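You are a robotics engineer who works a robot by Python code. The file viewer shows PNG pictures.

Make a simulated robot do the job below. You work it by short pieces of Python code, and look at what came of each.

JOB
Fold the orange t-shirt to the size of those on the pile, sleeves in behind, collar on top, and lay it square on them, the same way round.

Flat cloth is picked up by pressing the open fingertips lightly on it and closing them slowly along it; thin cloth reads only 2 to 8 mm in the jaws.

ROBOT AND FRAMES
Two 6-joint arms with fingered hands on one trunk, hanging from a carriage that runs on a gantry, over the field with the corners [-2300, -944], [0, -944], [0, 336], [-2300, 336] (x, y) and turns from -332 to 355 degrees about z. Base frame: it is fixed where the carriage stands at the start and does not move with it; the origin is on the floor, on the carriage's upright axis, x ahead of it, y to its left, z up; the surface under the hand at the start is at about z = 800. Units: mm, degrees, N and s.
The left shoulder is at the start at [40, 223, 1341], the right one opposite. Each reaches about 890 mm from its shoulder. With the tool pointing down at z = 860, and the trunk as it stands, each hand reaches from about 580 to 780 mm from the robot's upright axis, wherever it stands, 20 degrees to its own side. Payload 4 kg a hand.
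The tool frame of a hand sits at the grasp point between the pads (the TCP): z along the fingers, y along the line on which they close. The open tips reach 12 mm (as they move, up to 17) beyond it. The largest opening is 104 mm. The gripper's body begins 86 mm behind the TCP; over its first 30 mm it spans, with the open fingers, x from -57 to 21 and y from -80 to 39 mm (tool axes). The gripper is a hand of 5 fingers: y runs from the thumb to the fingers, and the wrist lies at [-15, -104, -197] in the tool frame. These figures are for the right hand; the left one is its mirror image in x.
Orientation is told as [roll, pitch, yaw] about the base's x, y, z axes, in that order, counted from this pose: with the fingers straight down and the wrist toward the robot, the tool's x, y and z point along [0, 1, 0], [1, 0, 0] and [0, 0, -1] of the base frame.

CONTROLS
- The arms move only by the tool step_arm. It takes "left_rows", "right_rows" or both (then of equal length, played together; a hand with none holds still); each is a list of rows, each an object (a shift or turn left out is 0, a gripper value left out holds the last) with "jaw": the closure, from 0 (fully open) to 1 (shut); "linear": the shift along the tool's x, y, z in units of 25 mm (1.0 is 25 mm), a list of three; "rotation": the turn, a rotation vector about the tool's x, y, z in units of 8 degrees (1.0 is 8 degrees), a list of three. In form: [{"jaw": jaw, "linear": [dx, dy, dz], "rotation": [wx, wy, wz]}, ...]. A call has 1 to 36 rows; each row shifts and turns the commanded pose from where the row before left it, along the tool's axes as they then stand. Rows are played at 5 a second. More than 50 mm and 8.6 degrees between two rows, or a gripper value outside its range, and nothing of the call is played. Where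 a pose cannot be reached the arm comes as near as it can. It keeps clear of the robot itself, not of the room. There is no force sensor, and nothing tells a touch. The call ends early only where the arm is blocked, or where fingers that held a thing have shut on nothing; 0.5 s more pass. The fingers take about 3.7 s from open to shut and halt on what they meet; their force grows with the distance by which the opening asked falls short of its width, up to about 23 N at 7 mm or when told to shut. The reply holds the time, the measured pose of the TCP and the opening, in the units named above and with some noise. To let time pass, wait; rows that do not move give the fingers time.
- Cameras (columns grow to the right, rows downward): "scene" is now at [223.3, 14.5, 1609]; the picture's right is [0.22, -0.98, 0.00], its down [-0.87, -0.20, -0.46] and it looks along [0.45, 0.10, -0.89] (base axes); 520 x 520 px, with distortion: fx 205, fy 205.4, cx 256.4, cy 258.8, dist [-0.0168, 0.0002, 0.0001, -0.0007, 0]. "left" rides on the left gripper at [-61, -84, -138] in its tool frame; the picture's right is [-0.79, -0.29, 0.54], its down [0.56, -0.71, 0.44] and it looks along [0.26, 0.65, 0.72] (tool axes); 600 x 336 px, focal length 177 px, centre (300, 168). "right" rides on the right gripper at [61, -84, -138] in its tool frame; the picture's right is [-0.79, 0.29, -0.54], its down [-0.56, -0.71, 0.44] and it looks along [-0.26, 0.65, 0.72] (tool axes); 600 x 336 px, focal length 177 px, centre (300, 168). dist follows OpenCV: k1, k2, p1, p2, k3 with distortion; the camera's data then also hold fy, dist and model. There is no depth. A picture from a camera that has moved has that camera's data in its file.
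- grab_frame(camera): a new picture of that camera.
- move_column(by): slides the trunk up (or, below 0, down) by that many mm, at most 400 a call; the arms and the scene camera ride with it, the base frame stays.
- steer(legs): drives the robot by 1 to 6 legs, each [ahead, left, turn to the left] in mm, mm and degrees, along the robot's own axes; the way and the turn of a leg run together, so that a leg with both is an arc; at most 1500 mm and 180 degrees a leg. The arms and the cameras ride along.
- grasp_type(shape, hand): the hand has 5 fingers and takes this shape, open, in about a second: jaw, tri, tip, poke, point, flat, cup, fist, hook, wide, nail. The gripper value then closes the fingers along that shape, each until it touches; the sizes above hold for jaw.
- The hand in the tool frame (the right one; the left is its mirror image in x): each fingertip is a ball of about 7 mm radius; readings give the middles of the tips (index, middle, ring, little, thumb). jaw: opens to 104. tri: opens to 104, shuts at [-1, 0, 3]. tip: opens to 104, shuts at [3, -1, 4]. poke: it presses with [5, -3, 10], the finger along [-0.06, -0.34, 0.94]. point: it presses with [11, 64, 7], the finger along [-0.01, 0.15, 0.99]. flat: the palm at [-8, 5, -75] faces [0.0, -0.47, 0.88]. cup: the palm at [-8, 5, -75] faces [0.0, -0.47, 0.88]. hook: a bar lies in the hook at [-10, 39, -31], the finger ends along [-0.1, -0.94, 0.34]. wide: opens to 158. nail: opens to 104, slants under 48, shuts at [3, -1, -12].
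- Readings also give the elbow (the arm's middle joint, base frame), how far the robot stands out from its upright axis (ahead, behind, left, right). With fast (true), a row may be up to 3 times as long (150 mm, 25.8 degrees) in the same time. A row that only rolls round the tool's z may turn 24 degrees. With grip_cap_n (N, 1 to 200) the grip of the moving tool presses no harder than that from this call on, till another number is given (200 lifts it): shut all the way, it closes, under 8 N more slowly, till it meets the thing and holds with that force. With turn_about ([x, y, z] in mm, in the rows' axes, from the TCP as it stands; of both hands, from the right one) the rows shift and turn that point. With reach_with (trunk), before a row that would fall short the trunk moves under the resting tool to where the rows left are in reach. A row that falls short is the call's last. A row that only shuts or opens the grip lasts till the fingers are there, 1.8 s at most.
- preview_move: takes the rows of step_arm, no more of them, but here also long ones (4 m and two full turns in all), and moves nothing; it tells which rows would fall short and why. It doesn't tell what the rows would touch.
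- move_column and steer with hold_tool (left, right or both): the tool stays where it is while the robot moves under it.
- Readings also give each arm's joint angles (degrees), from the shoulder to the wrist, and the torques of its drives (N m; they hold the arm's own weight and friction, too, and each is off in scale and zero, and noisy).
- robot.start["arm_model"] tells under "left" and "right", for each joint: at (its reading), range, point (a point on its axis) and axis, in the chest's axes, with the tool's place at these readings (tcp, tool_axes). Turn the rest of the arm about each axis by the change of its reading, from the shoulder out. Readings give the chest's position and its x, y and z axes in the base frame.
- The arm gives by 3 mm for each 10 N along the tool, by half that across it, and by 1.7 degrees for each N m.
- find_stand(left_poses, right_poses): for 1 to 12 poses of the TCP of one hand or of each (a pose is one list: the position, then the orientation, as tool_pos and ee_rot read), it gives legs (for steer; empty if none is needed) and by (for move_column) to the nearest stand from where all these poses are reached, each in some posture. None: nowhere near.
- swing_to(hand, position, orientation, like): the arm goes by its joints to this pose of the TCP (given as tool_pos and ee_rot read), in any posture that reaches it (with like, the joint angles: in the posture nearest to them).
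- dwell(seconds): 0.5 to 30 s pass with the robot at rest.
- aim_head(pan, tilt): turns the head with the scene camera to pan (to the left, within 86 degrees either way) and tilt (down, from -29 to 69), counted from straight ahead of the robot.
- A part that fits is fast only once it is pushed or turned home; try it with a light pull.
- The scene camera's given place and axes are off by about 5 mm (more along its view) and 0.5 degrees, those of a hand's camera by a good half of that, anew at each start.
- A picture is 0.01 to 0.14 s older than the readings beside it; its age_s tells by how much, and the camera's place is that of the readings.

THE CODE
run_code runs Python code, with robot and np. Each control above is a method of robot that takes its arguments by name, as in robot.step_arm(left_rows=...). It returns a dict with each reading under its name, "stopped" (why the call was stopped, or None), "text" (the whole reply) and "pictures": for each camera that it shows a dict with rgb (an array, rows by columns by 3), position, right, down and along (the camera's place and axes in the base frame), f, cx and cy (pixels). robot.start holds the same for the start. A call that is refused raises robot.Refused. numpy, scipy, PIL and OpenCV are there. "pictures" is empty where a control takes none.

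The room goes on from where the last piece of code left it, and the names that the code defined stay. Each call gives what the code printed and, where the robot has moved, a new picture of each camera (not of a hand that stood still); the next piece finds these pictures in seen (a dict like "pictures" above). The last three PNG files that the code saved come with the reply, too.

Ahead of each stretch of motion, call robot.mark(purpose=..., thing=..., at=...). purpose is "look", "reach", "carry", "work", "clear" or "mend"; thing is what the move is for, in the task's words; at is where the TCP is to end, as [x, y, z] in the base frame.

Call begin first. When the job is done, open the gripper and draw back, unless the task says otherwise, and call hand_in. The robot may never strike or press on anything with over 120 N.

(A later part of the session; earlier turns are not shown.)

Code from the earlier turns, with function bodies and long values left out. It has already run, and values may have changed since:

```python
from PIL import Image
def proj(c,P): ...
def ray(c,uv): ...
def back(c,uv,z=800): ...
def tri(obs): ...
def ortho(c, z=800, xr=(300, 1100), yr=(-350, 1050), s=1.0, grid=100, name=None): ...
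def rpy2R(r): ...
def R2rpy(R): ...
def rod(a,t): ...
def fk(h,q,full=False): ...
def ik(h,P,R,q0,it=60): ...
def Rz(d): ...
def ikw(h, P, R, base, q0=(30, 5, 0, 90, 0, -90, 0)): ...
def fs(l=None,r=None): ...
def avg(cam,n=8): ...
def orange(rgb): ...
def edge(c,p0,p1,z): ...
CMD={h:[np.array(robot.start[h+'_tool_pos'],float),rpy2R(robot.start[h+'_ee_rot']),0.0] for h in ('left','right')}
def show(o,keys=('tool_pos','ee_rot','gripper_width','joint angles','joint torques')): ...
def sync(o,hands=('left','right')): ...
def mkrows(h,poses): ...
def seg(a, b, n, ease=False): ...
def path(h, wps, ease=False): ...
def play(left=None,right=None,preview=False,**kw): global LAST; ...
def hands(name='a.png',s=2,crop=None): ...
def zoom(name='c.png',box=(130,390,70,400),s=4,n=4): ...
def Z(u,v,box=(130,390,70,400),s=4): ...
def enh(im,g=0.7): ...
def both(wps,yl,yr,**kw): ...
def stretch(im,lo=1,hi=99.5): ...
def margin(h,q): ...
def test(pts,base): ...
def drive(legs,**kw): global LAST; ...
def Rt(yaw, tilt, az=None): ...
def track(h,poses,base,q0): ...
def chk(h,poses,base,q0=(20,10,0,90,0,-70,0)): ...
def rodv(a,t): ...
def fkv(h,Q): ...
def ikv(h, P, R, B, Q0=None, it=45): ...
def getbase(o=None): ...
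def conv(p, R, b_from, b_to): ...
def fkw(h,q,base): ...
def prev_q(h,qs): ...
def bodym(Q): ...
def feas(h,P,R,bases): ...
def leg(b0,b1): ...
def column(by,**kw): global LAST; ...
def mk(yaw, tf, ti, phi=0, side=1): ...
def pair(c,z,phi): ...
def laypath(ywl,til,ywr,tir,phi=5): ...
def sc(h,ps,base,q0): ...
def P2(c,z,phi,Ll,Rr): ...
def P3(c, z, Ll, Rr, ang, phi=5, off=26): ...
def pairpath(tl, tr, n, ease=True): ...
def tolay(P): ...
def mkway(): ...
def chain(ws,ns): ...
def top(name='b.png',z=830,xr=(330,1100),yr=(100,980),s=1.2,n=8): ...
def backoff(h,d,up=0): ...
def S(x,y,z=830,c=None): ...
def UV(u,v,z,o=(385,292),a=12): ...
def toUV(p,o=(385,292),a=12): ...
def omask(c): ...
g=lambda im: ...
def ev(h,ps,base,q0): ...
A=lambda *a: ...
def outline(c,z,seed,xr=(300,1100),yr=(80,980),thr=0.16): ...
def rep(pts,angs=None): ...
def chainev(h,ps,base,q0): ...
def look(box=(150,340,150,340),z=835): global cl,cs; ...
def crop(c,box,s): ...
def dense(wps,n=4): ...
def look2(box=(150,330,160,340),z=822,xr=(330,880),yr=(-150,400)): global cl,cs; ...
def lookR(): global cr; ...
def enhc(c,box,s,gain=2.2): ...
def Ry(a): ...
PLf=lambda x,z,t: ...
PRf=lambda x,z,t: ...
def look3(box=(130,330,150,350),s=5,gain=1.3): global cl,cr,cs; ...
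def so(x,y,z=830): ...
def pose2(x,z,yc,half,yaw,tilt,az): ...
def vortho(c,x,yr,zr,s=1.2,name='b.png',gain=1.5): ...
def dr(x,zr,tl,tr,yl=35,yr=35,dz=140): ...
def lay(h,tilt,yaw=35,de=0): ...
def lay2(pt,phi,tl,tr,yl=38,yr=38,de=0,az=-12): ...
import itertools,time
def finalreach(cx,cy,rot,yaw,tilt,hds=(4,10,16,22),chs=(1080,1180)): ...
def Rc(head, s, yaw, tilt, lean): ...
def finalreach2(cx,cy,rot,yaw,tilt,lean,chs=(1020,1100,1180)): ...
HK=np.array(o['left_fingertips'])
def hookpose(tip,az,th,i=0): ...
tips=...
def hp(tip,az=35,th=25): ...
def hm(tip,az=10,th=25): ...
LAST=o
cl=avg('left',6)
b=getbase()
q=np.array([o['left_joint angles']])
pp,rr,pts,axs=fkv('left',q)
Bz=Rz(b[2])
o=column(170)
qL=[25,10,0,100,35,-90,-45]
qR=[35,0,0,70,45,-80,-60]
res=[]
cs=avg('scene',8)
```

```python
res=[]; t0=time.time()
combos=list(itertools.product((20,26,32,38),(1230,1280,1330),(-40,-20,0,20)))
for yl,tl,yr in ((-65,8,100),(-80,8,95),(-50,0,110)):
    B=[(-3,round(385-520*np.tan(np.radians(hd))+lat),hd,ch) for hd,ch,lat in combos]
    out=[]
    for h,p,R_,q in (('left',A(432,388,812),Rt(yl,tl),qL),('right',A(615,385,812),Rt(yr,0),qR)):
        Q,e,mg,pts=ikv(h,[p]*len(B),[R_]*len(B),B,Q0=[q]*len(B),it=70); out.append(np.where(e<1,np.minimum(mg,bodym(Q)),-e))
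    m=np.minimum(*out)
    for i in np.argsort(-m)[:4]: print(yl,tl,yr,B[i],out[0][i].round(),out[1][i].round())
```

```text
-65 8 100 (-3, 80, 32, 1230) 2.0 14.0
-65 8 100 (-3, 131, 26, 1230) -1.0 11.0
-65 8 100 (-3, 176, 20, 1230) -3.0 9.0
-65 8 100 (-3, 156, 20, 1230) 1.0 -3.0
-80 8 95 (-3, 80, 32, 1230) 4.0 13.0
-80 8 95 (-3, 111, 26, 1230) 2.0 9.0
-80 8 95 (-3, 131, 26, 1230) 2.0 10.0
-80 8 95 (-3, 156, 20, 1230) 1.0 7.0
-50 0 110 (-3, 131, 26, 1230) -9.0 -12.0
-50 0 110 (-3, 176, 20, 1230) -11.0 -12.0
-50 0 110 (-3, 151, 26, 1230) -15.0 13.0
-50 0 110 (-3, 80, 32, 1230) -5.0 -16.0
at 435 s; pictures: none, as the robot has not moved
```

```python
b0=getbase(); b1=(-3,80,32,1240)
for P_,R_ in ((A(640,420,980),Rt(-15,15)),(A(600,480,960),Rt(-25,10)),(A(660,480,960),Rt(-20,20)),(A(560,520,940),Rt(-35,10))):
    q=np.array(LAST['left_joint angles']); ms=[]
    seq=dense([(CMD['left'][0]+A(0,0,77),CMD['left'][1]),(P_,R_)],5)
    m,Q,E=chainev('left',seq,(b0[0],b0[1],b0[2],1240),q); q=Q[-1]
    for s in np.linspace(0,1,9):
        bb=tuple(np.array([b0[0],b0[1],b0[2],1240])*(1-s)+np.array(b1)*s)
        mm,Q,pts=ev('left',[(P_,R_)],bb,q); q=Q[0]; ms.append((round(mm[0]),round(pts[0,2,2])))
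    print(P_,m.round(0),ms)
```

```text
[640. 420. 980.] [-116. -283. -309. -227. -175.] [(-178, 1135), (-82, 1180), (-83, 1185), (21, 978), (30, 946), (19, 961), (11, 992), (5, 1032), (1, 1086)]
[600. 480. 960.] [-161. -385. -403. -306. -167.] [(-187, 1067), (-236, 1173), (-170, 1102), (-81, 1240), (27, 991), (29, 965), (23, 987), (16, 1030), (10, 1097)]
[660. 480. 960.] [-123. -315. -311. -377. -345.] [(-197, 1090), (-204, 1153), (-92, 1154), (29, 1247), (-90, 1359), (-197, 1360), (-309, 1344), (-407, 1335), (-495, 1331)]
[560. 520. 940.] [-207. -449. -374. -416. -307.] [(-296, 1171), (-250, 1181), (-214, 1127), (-158, 1172), (28, 1269), (5, 1382), (-76, 1353), (-193, 1330), (-312, 1330)]
at 435 s; pictures: none, as the robot has not moved
```

```python
robot.mark(purpose='reach',thing='orange t-shirt',at=[422,388,812])
o=column(77)
o=robot.grasp_type(shape='jaw',hand='left'); LAST=o; CMD['left'][2]=0.0
b=getbase(); p,R_=conv(A(430,520,960),Rt(-35,5),b1,b); print(p)
m,Q,pts=ev('left',[(p,R_)],b,[30,20,0,100,40,-95,-35]); print(m,Q.round(0))
q0=np.array(o['left_joint angles']); Qs=np.array([q0+(Q[0]-q0)*s for s in np.linspace(0,1,8)])
pp,rr,pts,_=fkv('left',Qs); Bz=Rz(b[2]); way=(pp@Bz.T+A(b[0],b[1],b[3])); print(way.round(0)); print((pts[:,2]@Bz.T+A(b[0],b[1],b[3])).round(0))
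if m[0]>5 and way[:,2].min()>915:
    o=robot.swing_to(hand='left',position=[float(v) for v in p],orientation=[float(v) for v in R2rpy(R_)],like=[float(v) for v in Q[0]]); LAST=o; sync(o)
    b=getbase(); o=drive([leg(b,b1)]); o=robot.aim_head(pan=0,tilt=58); LAST=o; show(o)
```

```text
[461.6 -75.5 959.8]
[8.2] [[  41.   -1.    0.   90.   39. -107.  -47.]]
[[1031.  574. 1051.]
 [1010.  437.  990.]
 [ 957.  304.  942.]
 [ 879.  183.  910.]
 [ 782.   82.  898.]
 [ 674.    4.  904.]
 [ 564.  -48.  926.]
 [ 462.  -75.  960.]]
[[ 532.  490. 1152.]
 [ 526.  447. 1118.]
 [ 512.  404. 1087.]
 [ 490.  362. 1059.]
 [ 461.  322. 1035.]
 [ 425.  285. 1017.]
 [ 384.  251. 1005.]
 [ 339.  221.  999.]]
at 437 s; pictures: scene, right, left
```

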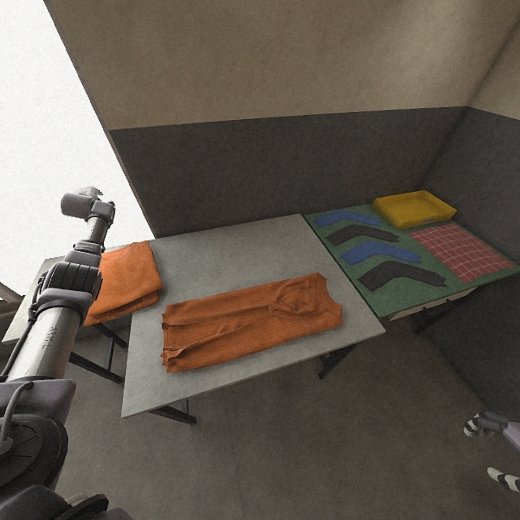

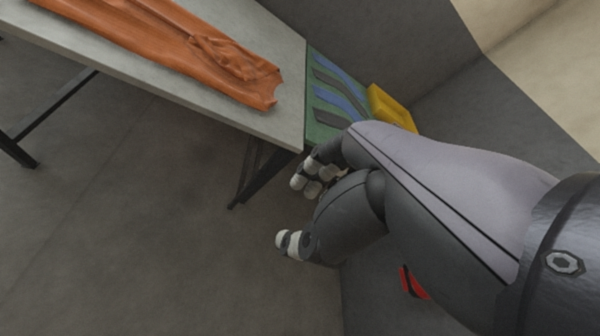

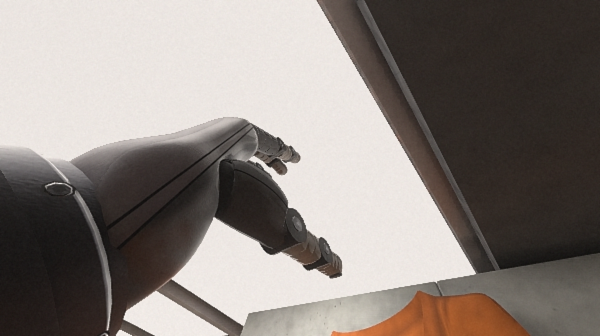

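```python
b=getbase(); p,R_=conv(A(430,500,925),Rt(-40,5),b1,b)
m,Q,pts=ev('left',[(p,R_)],b,[41,-1,0,90,39,-107,-47]); print(m,Q.round(0))
Qs=np.array([q0+(Q[0]-q0)*s for s in np.linspace(0,1,8)]); pp,rr,pts,_=fkv('left',Qs); way=(pp@Bz.T+A(b[0],b[1],b[3])); print(way[:,2].round(0))
o=robot.swing_to(hand='left',position=[float(v) for v in p],orientation=[float(v) for v in R2rpy(R_)],like=[float(v) for v in Q[0]]); LAST=o; sync(o)
b=getbase(); o=drive([leg(b,b1)]); o=robot.aim_head(pan=0,tilt=58); LAST=o; show(o)
cs=avg('scene',8); ortho(cs,z=812,xr=(330,780),yr=(200,520),s=3,grid=25,name='b.png')
RL=Rt(-80,8); RR=Rt(95,0)
L=path('left',[(A(422,392,862),RL,0.5,14)]); R=path('right',[(A(600,250,930),Rt(85,0),0.5,9),(A(620,385,862),RR,0.5,5)])
L2=L+seg(L[-1],(A(422,392,812),RL,0.5),3); R2=R+seg(R[-1],(A(620,385,812),RR,0.5),3)
print(play(L2,R2,preview=True))
```

```text
[9.3] [[  38.   -3.    0.   88.   38. -106.  -53.]]
[1051.  983.  927.  889.  871.  872.  892.  925.]
t 445.5 stopped None base [-3.4, 70.7, 32.7] chest [-3.4, 71.4, 1239.8]
  left [425.3, 495.1, 925.1] [-0.1, -5.0, -39.5] 98.7 [37.9, -3.5, 0.0, 88.4, 38.0, -105.8, -52.7] [18.45, -1.84, 0.65, 7.26, 0.16, 0.8, -0.11] | cmd [425.4 495.  925.1]
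  right [545.6, 82.8, 1034.4] [0.2, -0.1, 69.3] 38.6 [24.7, 32.2, 0.0, 130.8, 57.2, -107.8, 0.4] [11.62, 6.52, 0.15, 3.36, -0.55, 0.7, 0.03] | cmd [ 545.6   82.6 1034.5]
left hand would fall short: row 12, 13, 14 (row 12: joint 5 at its end (1 is at the shoulder); short by 9.0 mm and 3.0 degrees; another posture of the arm reaches the last pose; with reach_with the robot looks for a place from which the rows are in reach)
left fingertips at the last pose, as now bent (base frame): [[422.0, 333.0, 817.0], [443.0, 336.0, 816.0], [463.0, 340.0, 820.0], [486.0, 351.0, 838.0], [412.0, 451.0, 802.0]]
right fingertips at the last pose, as now bent (base frame): [[609.0, 412.0, 809.0], [627.0, 414.0, 809.0], [645.0, 415.0, 812.0], [666.0, 418.0, 825.0], [622.0, 357.0, 809.0]]
at 446 s; pictures: scene, right, left, b.png
```

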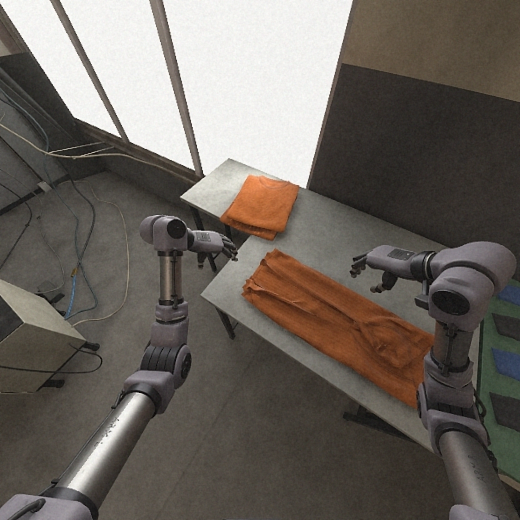

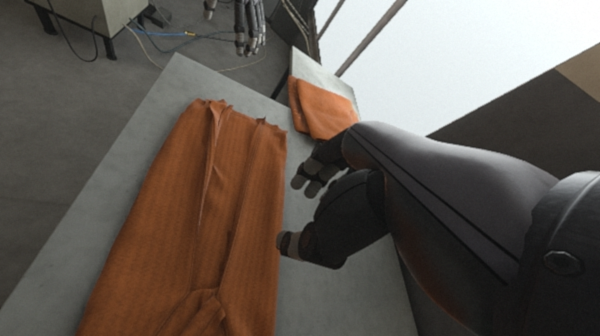

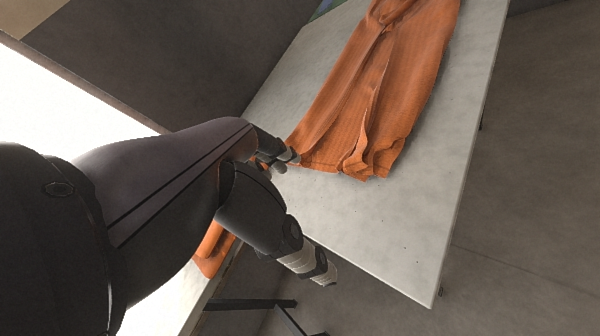

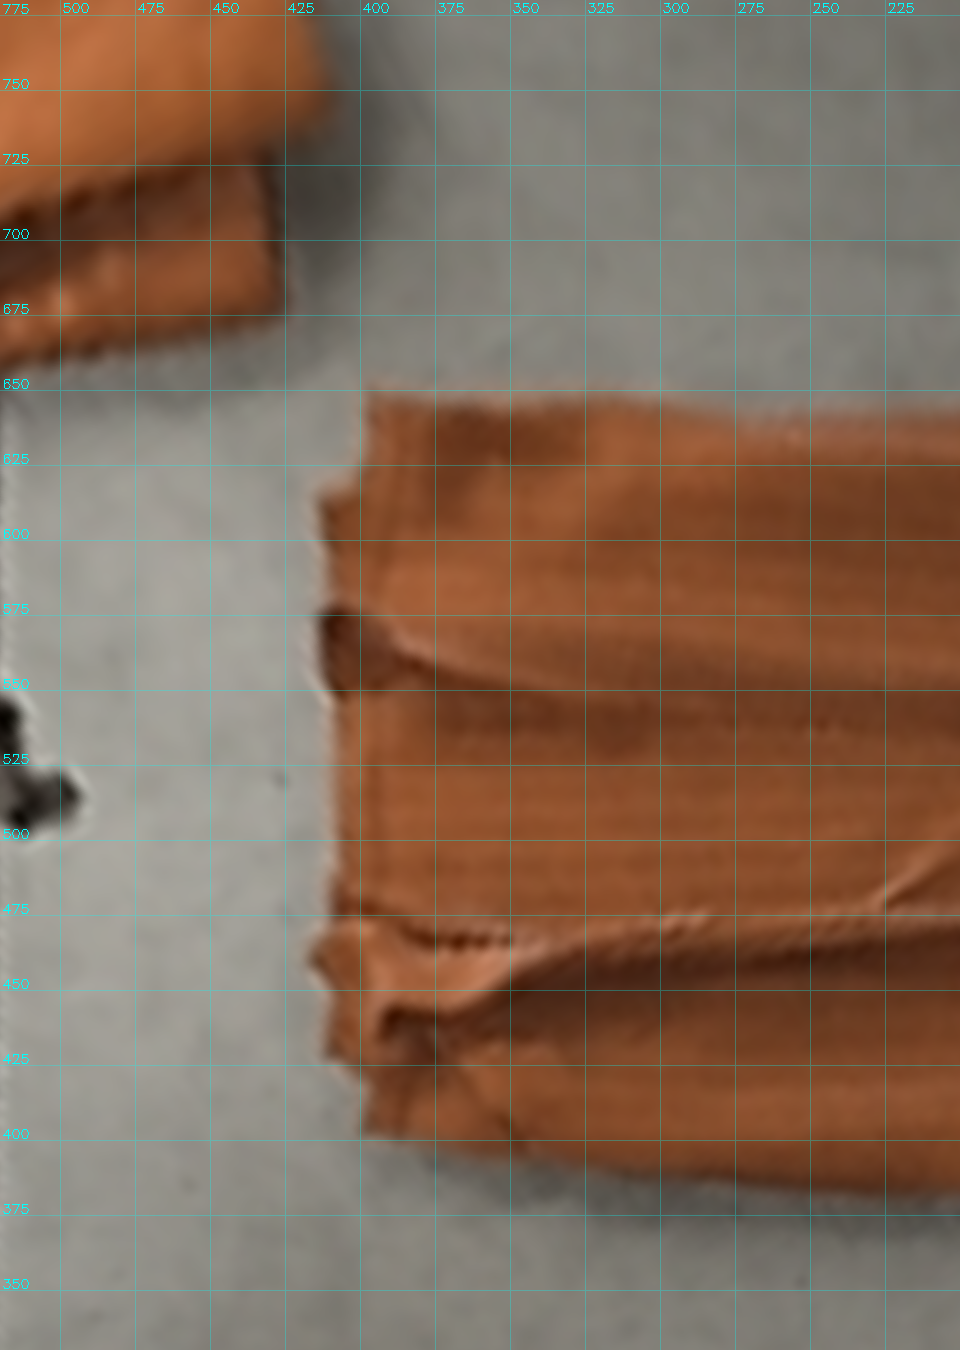

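```python
def Rtt(yaw,t1,t2,az2):  # lean t1 along the closing line, then t2 toward az2
    a=np.array([np.sin(np.radians(az2)),-np.cos(np.radians(az2)),0]); return rod(a,np.radians(t2))@Rt(yaw,t1)
RR=Rt(95,0)
for t2 in (7,10,13):
    RL=Rtt(-78,4,t2,12)
    L=path('left',[(A(428,440,905),Rtt(-65,4,t2+6,15),0.52,9),(A(428,392,852),RL,0.55,5)]); R=path('right',[(A(600,250,930),Rt(85,0),0.55,9),(A(612,390,852),RR,0.55,5)])
    L2=L+seg(L[-1],(A(428,392,812),RL,0.55),3); R2=R+seg(R[-1],(A(612,390,812),RR,0.55),3)
    t=play(L2,R2,preview=True); print(t2,t[:250])
    if 'fall short' not in t:
        o=play(L,R); show(o); print(tips(o).round(0),tips(o,'right').round(0))
        cl=avg('left',4); cr=avg('right',4)
        Image.fromarray(np.hstack([ortho(cl,z=810,xr=(370,520),yr=(310,460),s=5,grid=25),ortho(cr,z=810,xr=(540,690),yr=(310,460),s=5,grid=25)])).save('a.png'); break
```

```text
7 every row is in reach
left fingertips at the last pose, as now bent (base frame): [[430.0, 333.0, 811.0], [451.0, 337.0, 813.0], [471.0, 341.0, 820.0], [491.0, 351.0, 841.0], [417.0, 451.0, 807.0]]
right fingertips at the last pose, as now bent (base
t 449.5 stopped None base [-3.4, 70.7, 32.7] chest [-3.3, 71.5, 1239.8]
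  left [429.5, 392.8, 851.8] [7.0, -3.8, -78.4] 46.9 [35.3, -15.2, 0.0, 77.9, 31.8, -113.3, -90.8] [17.99, -5.14, 0.25, 7.15, 0.24, 0.33, -0.07] | cmd [428. 392. 852.]
  right [611.9, 390.2, 852.6] [-0.1, 0.0, 94.8] 45.9 [55.8, -11.0, 0.0, 40.3, 24.0, -74.9, -56.2] [20.48, -2.35, 0.23, 6.96, -0.18, 0.33, 0.04] | cmd [612. 390. 852.]
[[428. 362. 849.]
 [447. 364. 852.]
 [464. 369. 857.]
 [483. 373. 872.]
 [424. 424. 846.]] [[602. 419. 848.]
 [620. 422. 848.]
 [638. 422. 851.]
 [659. 425. 865.]
 [614. 359. 850.]]
at 449 s; pictures: scene, right, left, a.png
```

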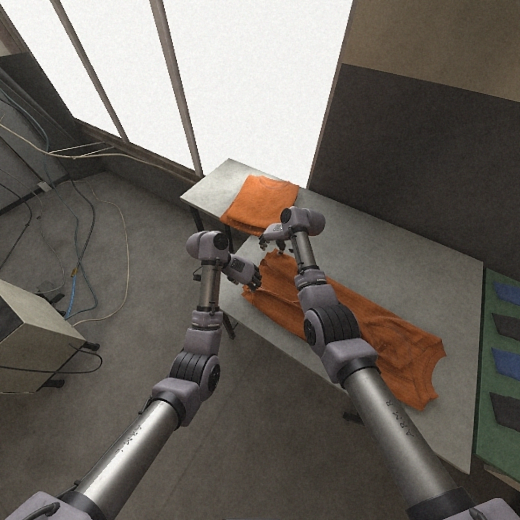

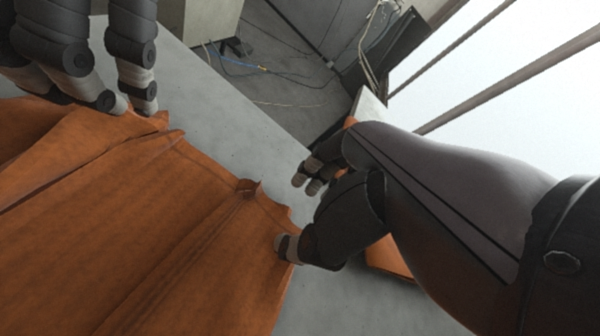

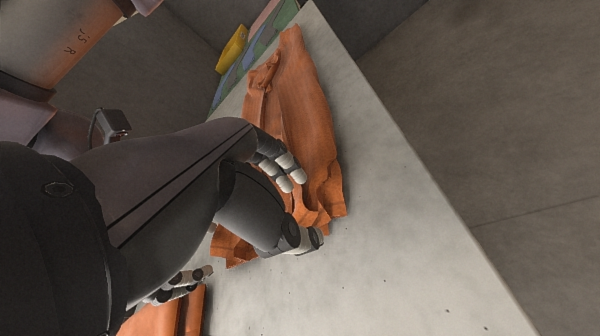

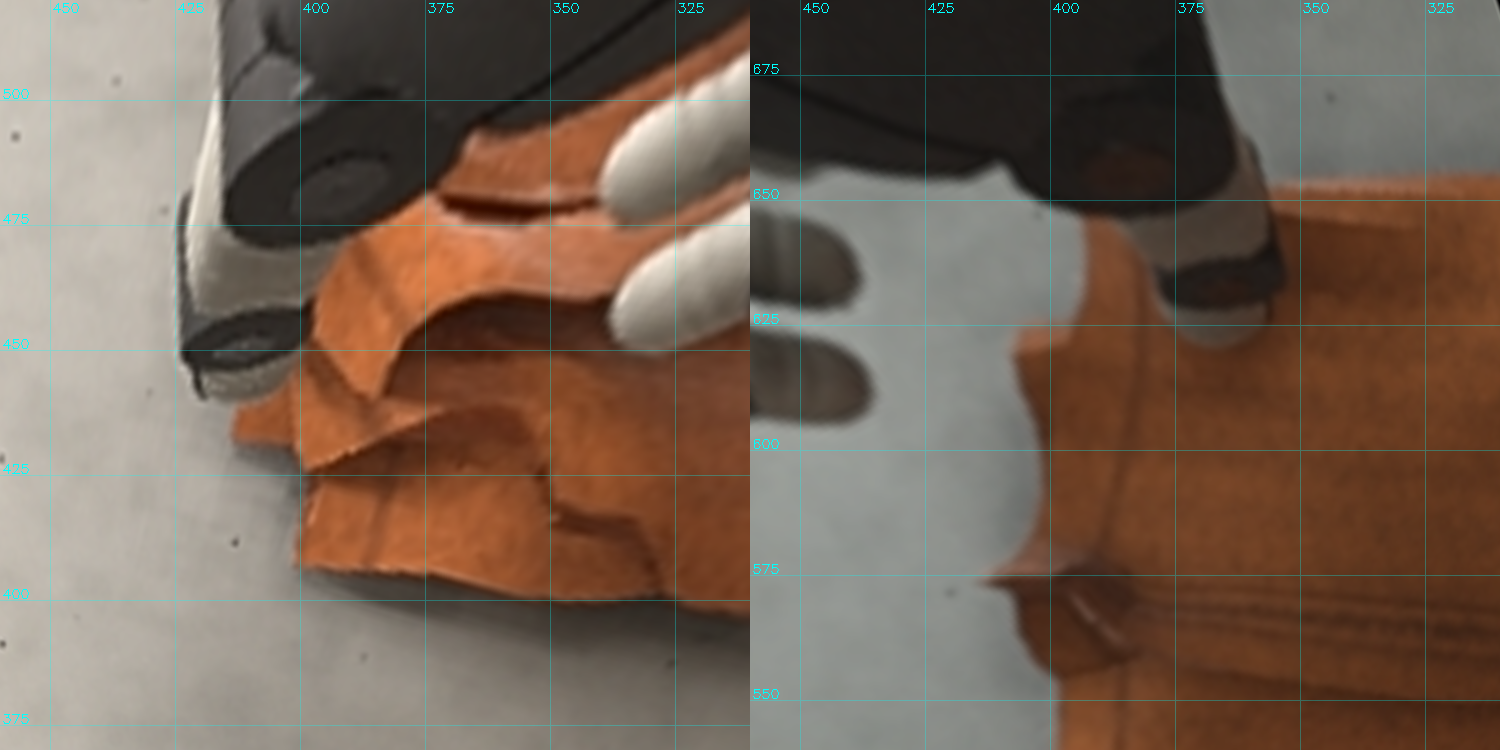

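```python
L=path('left',[(A(430,389,826),RL,0.55,2),(A(430,389,812.3),RL,0.55,2),(None,None,1.0,13),(None,None,None,2)])
R=path('right',[(A(612,386,826),RR,0.55,2),(A(612,386,811.6),RR,0.55,2),(None,None,1.0,13),(None,None,None,2)])
t=play(L,R,preview=True); print(t[:200])
if 'fall short' not in t:
    o=play(L,R); show(o)
    robot.mark(purpose='work',thing='orange t-shirt',at=[612,386,1040])
    o=column(60); show(o)
    look3(box=(220,400,200,380),s=6)
```

```text
every row is in reach
left fingertips at the last pose, as now bent (base frame): [[430.0, 358.0, 809.0], [447.0, 361.0, 811.0], [465.0, 365.0, 818.0], [484.0, 370.0, 832.0], [425.0, 420.0, 806.0]]
ri
t 454.9 stopped None base [-3.4, 70.7, 32.7] chest [-3.1, 71.5, 1239.8]
  left [431.8, 389.8, 814.5] [7.1, -4.0, -78.5] 10.6 [34.3, -14.8, 0.0, 72.5, 30.9, -108.0, -94.8] [15.47, -3.78, 0.97, 5.97, -0.46, 0.42, -0.12] | cmd [430.  389.  812.3]
  right [612.6, 386.1, 813.4] [-0.1, 0.0, 94.8] 8.2 [57.4, -10.2, 0.0, 30.4, 26.1, -67.4, -60.4] [19.25, -2.1, 0.26, 5.94, -0.41, 0.17, -0.01] | cmd [612.  386.  811.6]
t 456.2 stopped None base [-3.5, 70.7, 32.7] chest [-3.8, 71.2, 1299.7]
  left [429.9, 389.4, 871.2] [7.0, -3.8, -78.4] 7.9 [34.1, -14.8, 0.0, 72.3, 30.6, -107.7, -94.9] [17.78, -6.24, 0.64, 7.46, 0.18, 0.19, -0.03] | cmd [429.9 389.4 871.2]
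  right [610.7, 385.2, 871.1] [0.0, 0.0, 94.8] 6.3 [57.2, -10.2, 0.0, 30.6, 26.0, -67.4, -60.4] [21.01, -3.19, 0.28, 7.09, -0.23, 0.25, 0.06] | cmd [610.7 385.2 871.1]
at 457 s; pictures: scene, right, left, a.png, c.png
```

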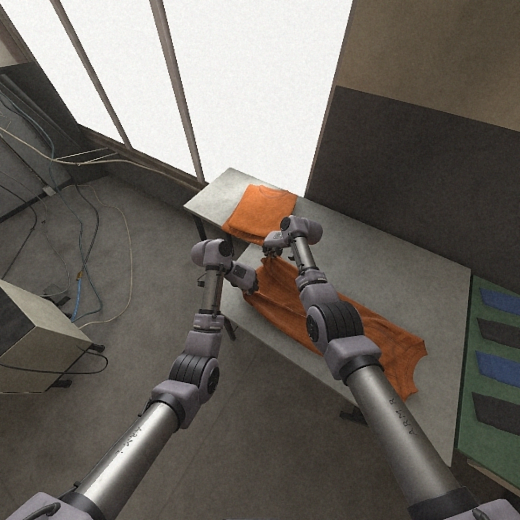

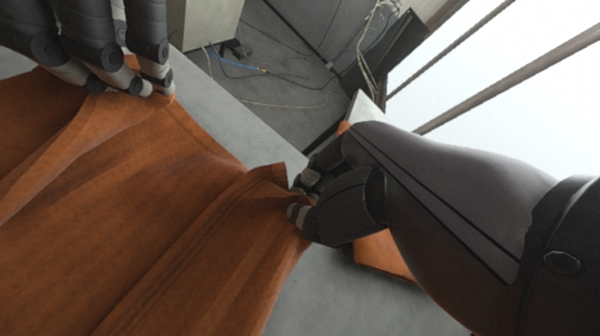

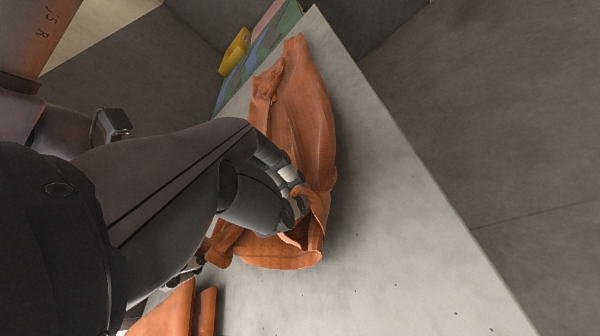

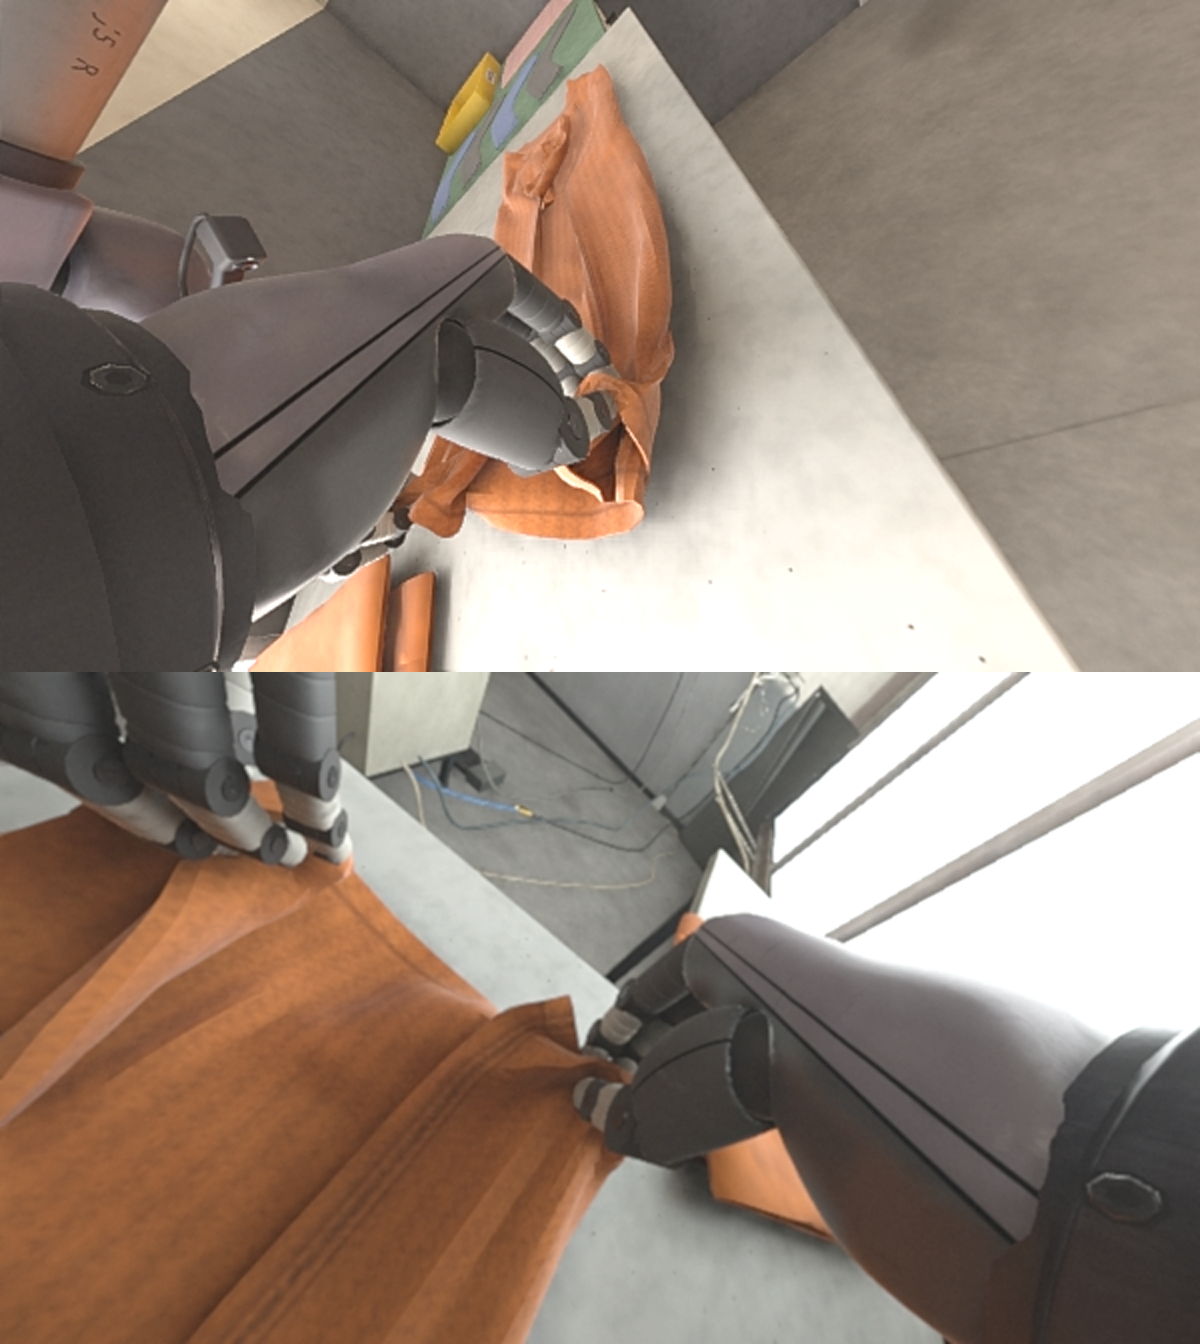

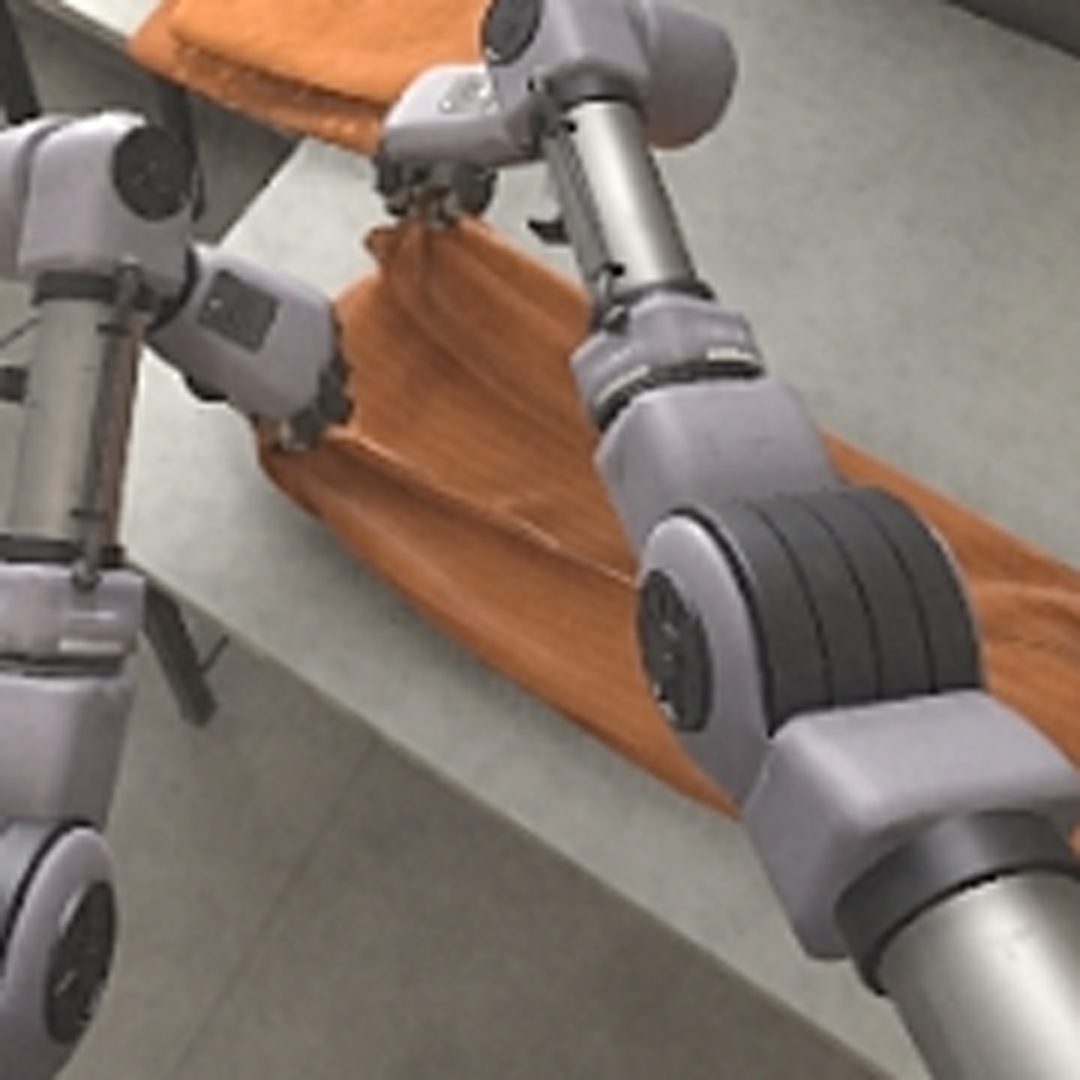

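```python
print(cl['position'],cr['position'])
print('near hem fold',tri([(cl,(320,257)),(cr,(175,97))]))
Image.fromarray(enhc(cl,(170,300,180,360),7,1.15)).save('a.png')
Image.fromarray(enhc(cr,(60,280,100,340),5,1.4)).save('b.png')
```

```text
[336.7 464.8 994.8] [ 557.   296.5 1008.4]
near hem fold (array([446.5, 428. , 831.1]), [array([ 0.7, -1.5]), array([ 1.7, -0.1])])
at 457 s; pictures: a.png, b.png
```

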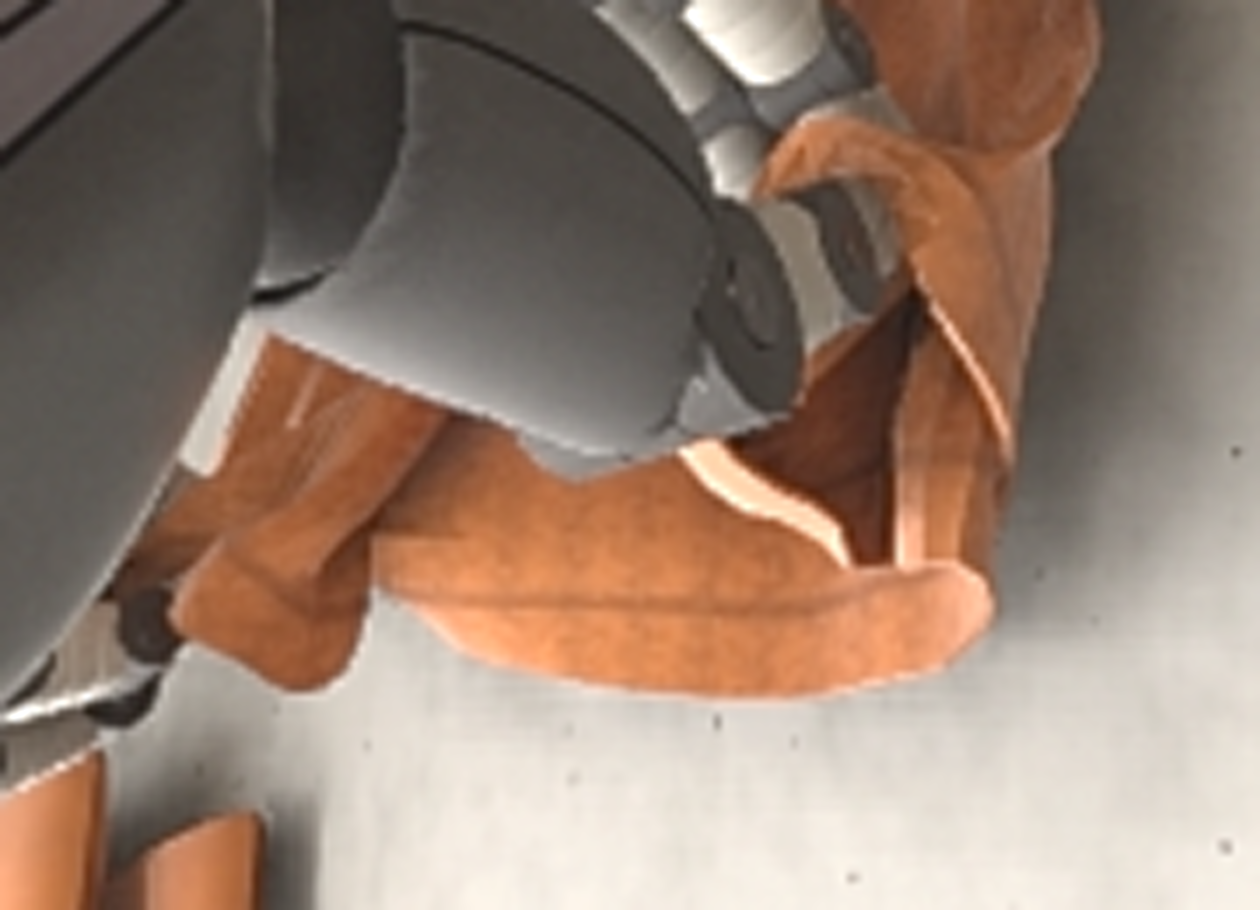

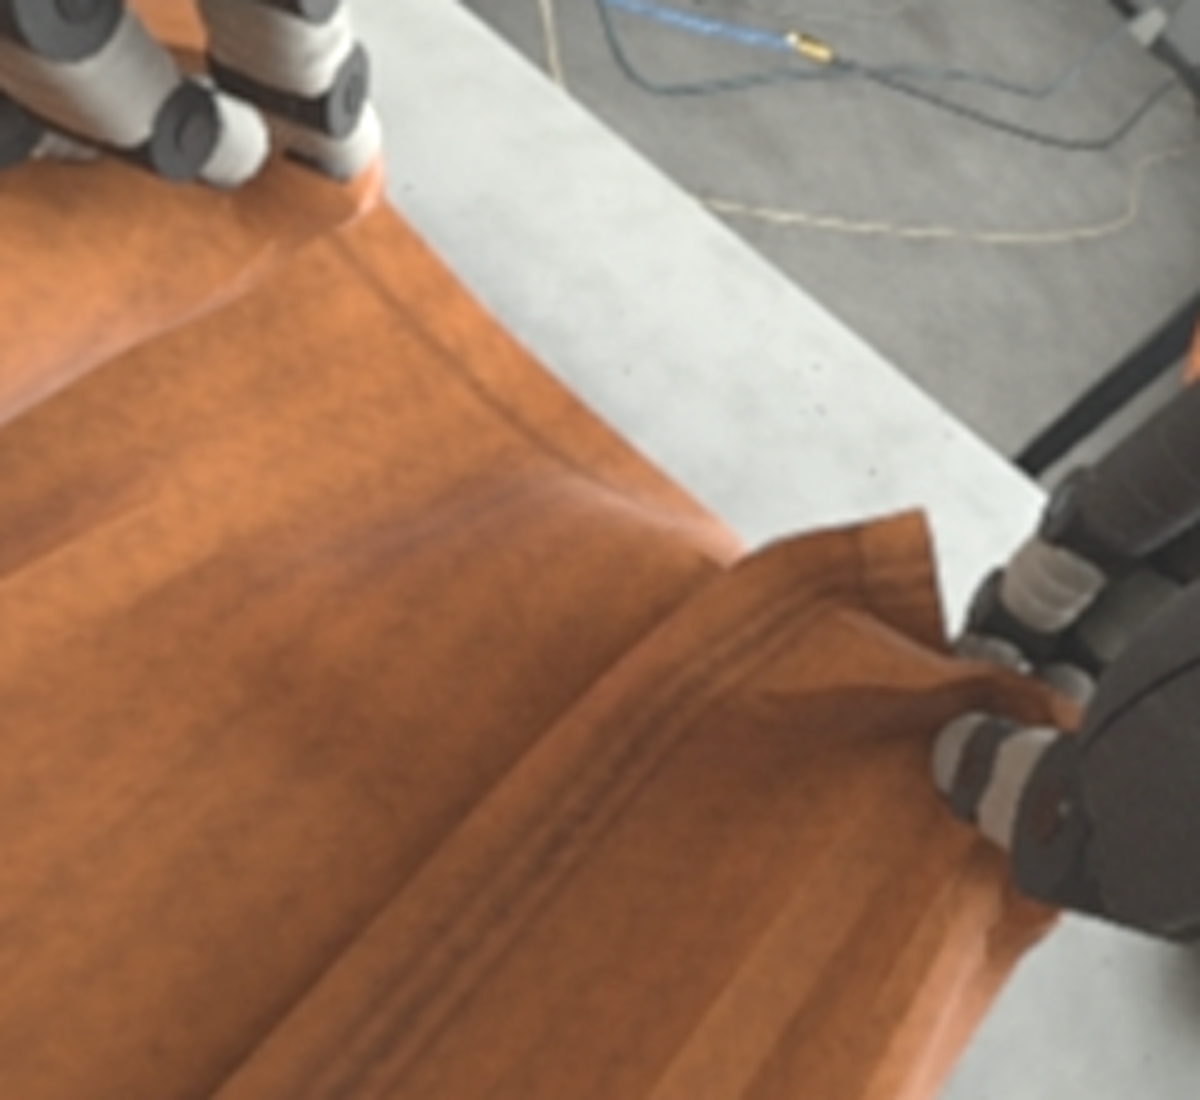

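```python
o=column(170); show(o)
look3(box=(210,410,200,440),s=5); ortho(cs,z=812,xr=(300,760),yr=(-330,460),s=1.8,grid=50,name='b.png')
```

```text
t 459.4 stopped None base [-3.4, 70.7, 32.7] chest [-3.5, 71.4, 1469.4]
  left [430.7, 389.8, 1041.2] [7.0, -3.8, -78.4] 6.6 [34.2, -14.8, 0.0, 72.2, 30.7, -107.7, -94.9] [18.17, -6.02, 0.58, 7.96, 0.2, 0.2, -0.04] | cmd [ 430.7  389.8 1041.2]
  right [612.0, 385.9, 1041.4] [0.0, 0.0, 94.8] 6.3 [57.6, -10.2, 0.0, 29.7, 26.2, -67.1, -60.6] [20.67, -2.83, 0.25, 7.18, -0.23, 0.21, 0.07] | cmd [ 612.   385.9 1041.4]
at 460 s; pictures: scene, right, left, a.png, c.png, b.png
```

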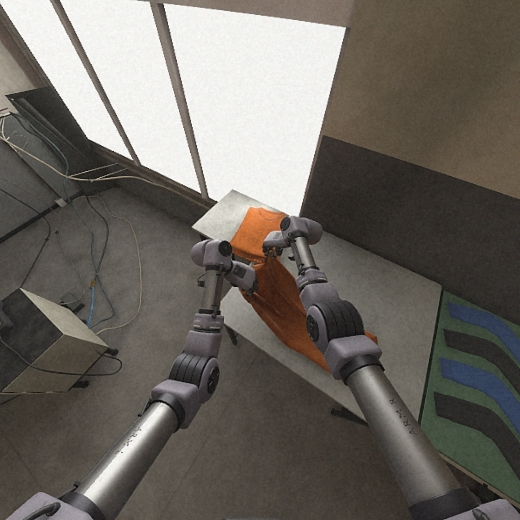

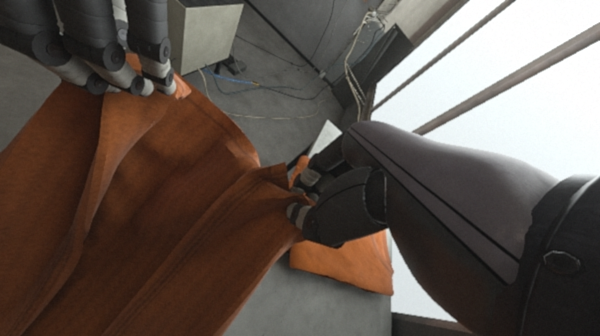

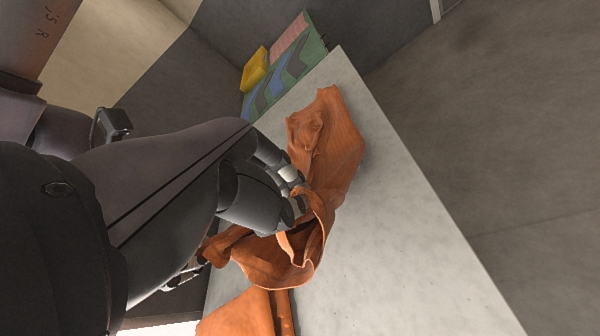

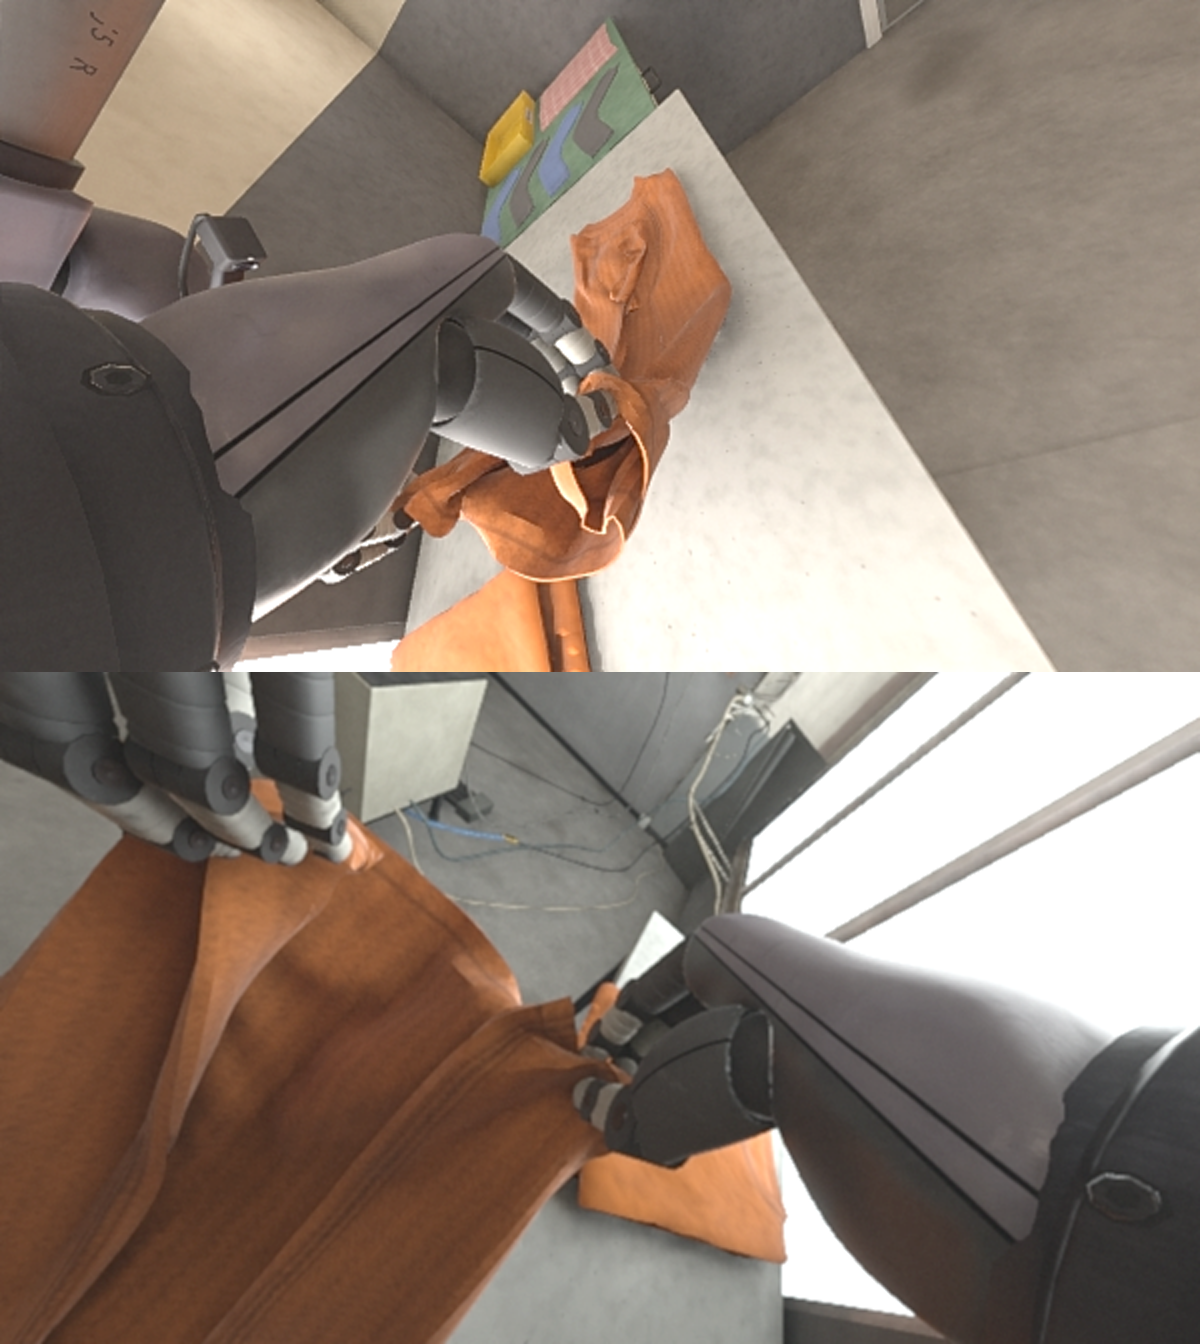

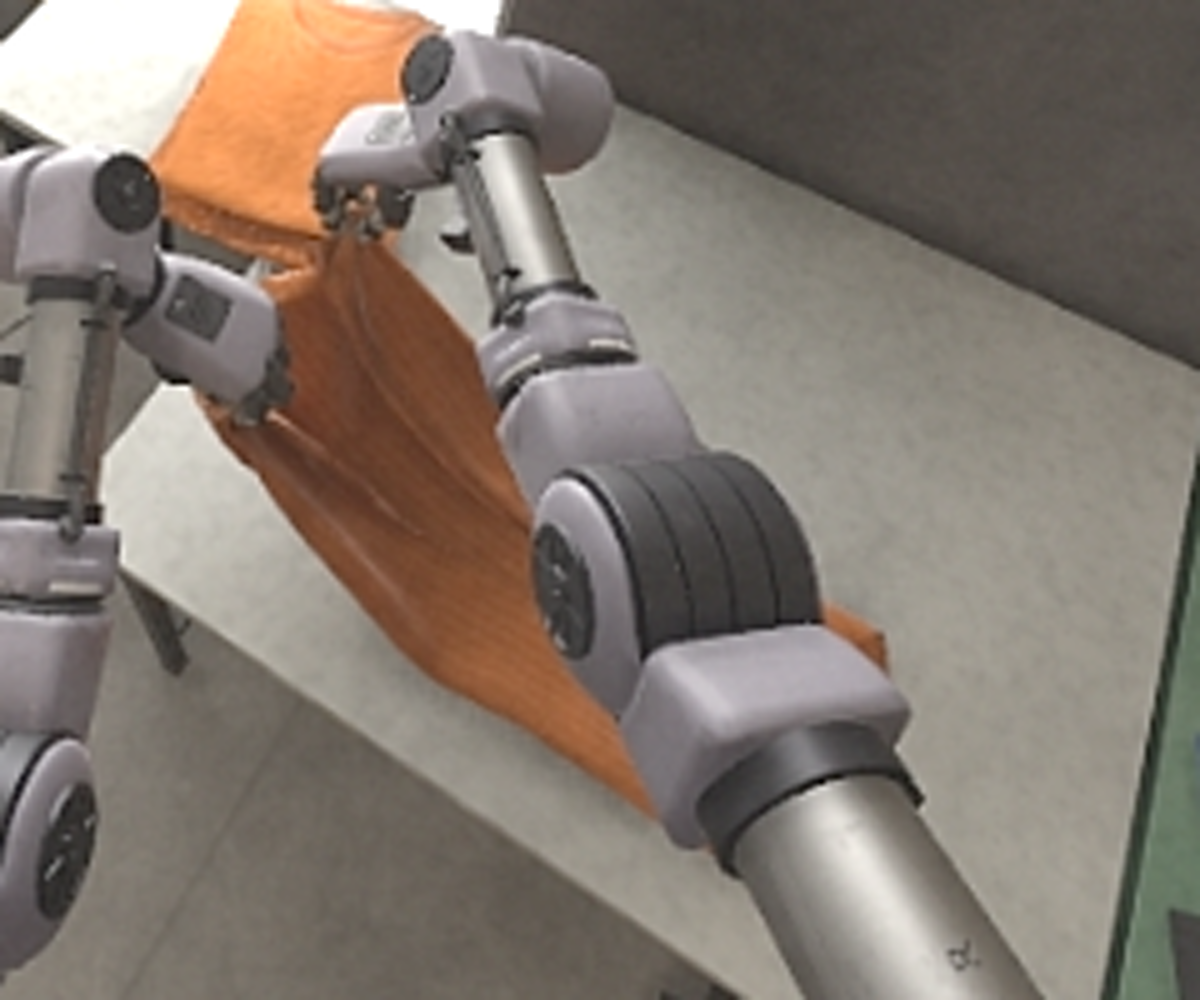

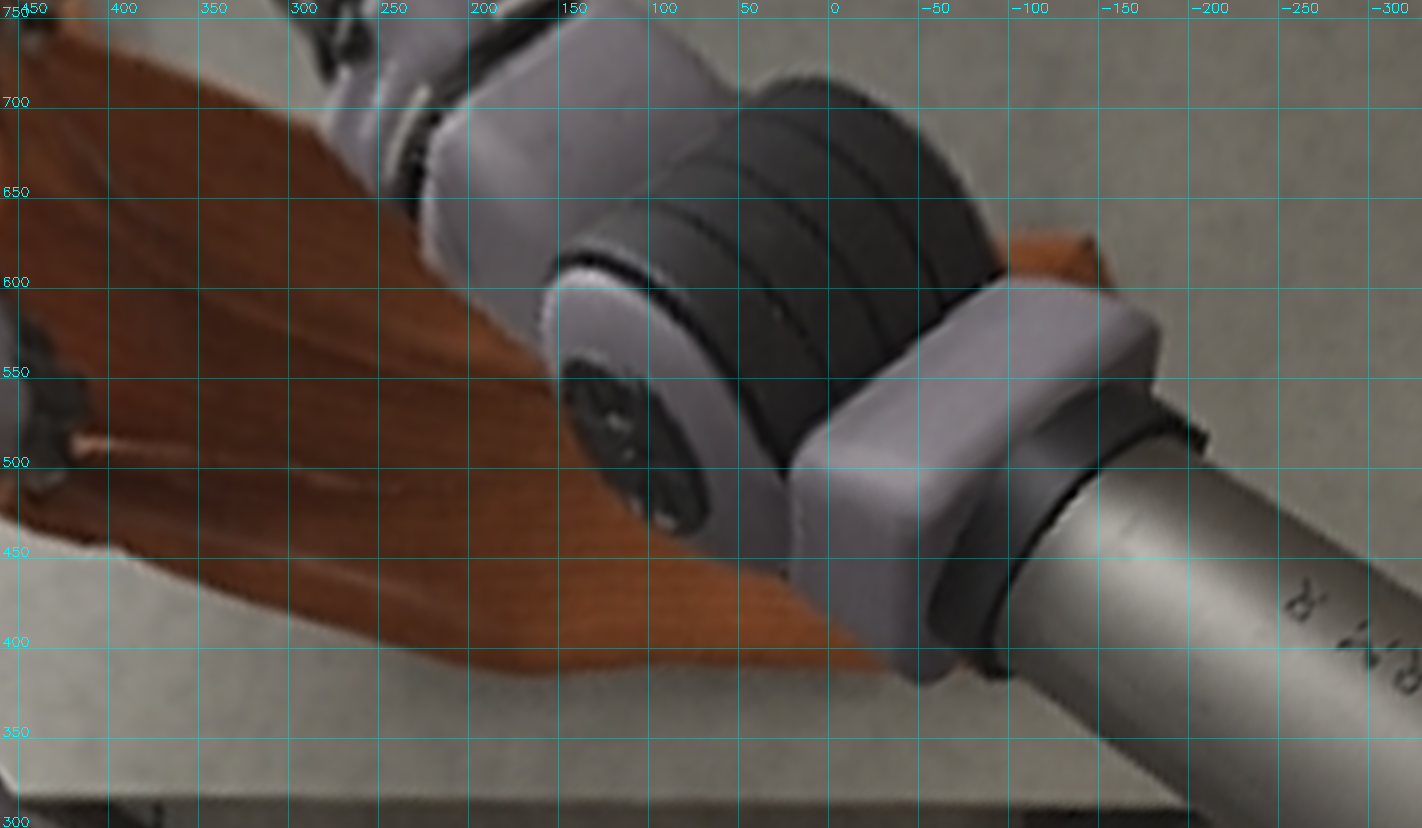

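```python
print(getbase())
print(CMD)
```

```text
(-3.5, 71.4, 32.528321059588606, 1469.4)
{'left': [array([ 430.7,  389.8, 1041.2]), array([[ 1. ,  0.2,  0.1],
       [ 0.2, -1. , -0. ],
       [ 0.1,  0.1, -1. ]]), 1.0], 'right': [array([ 612. ,  385.9, 1041.4]), array([[-1. , -0.1,  0. ],
       [-0.1,  1. ,  0. ],
       [ 0. ,  0. , -1. ]]), 1.0]}
at 460 s; pictures: none, as the robot has not moved
```

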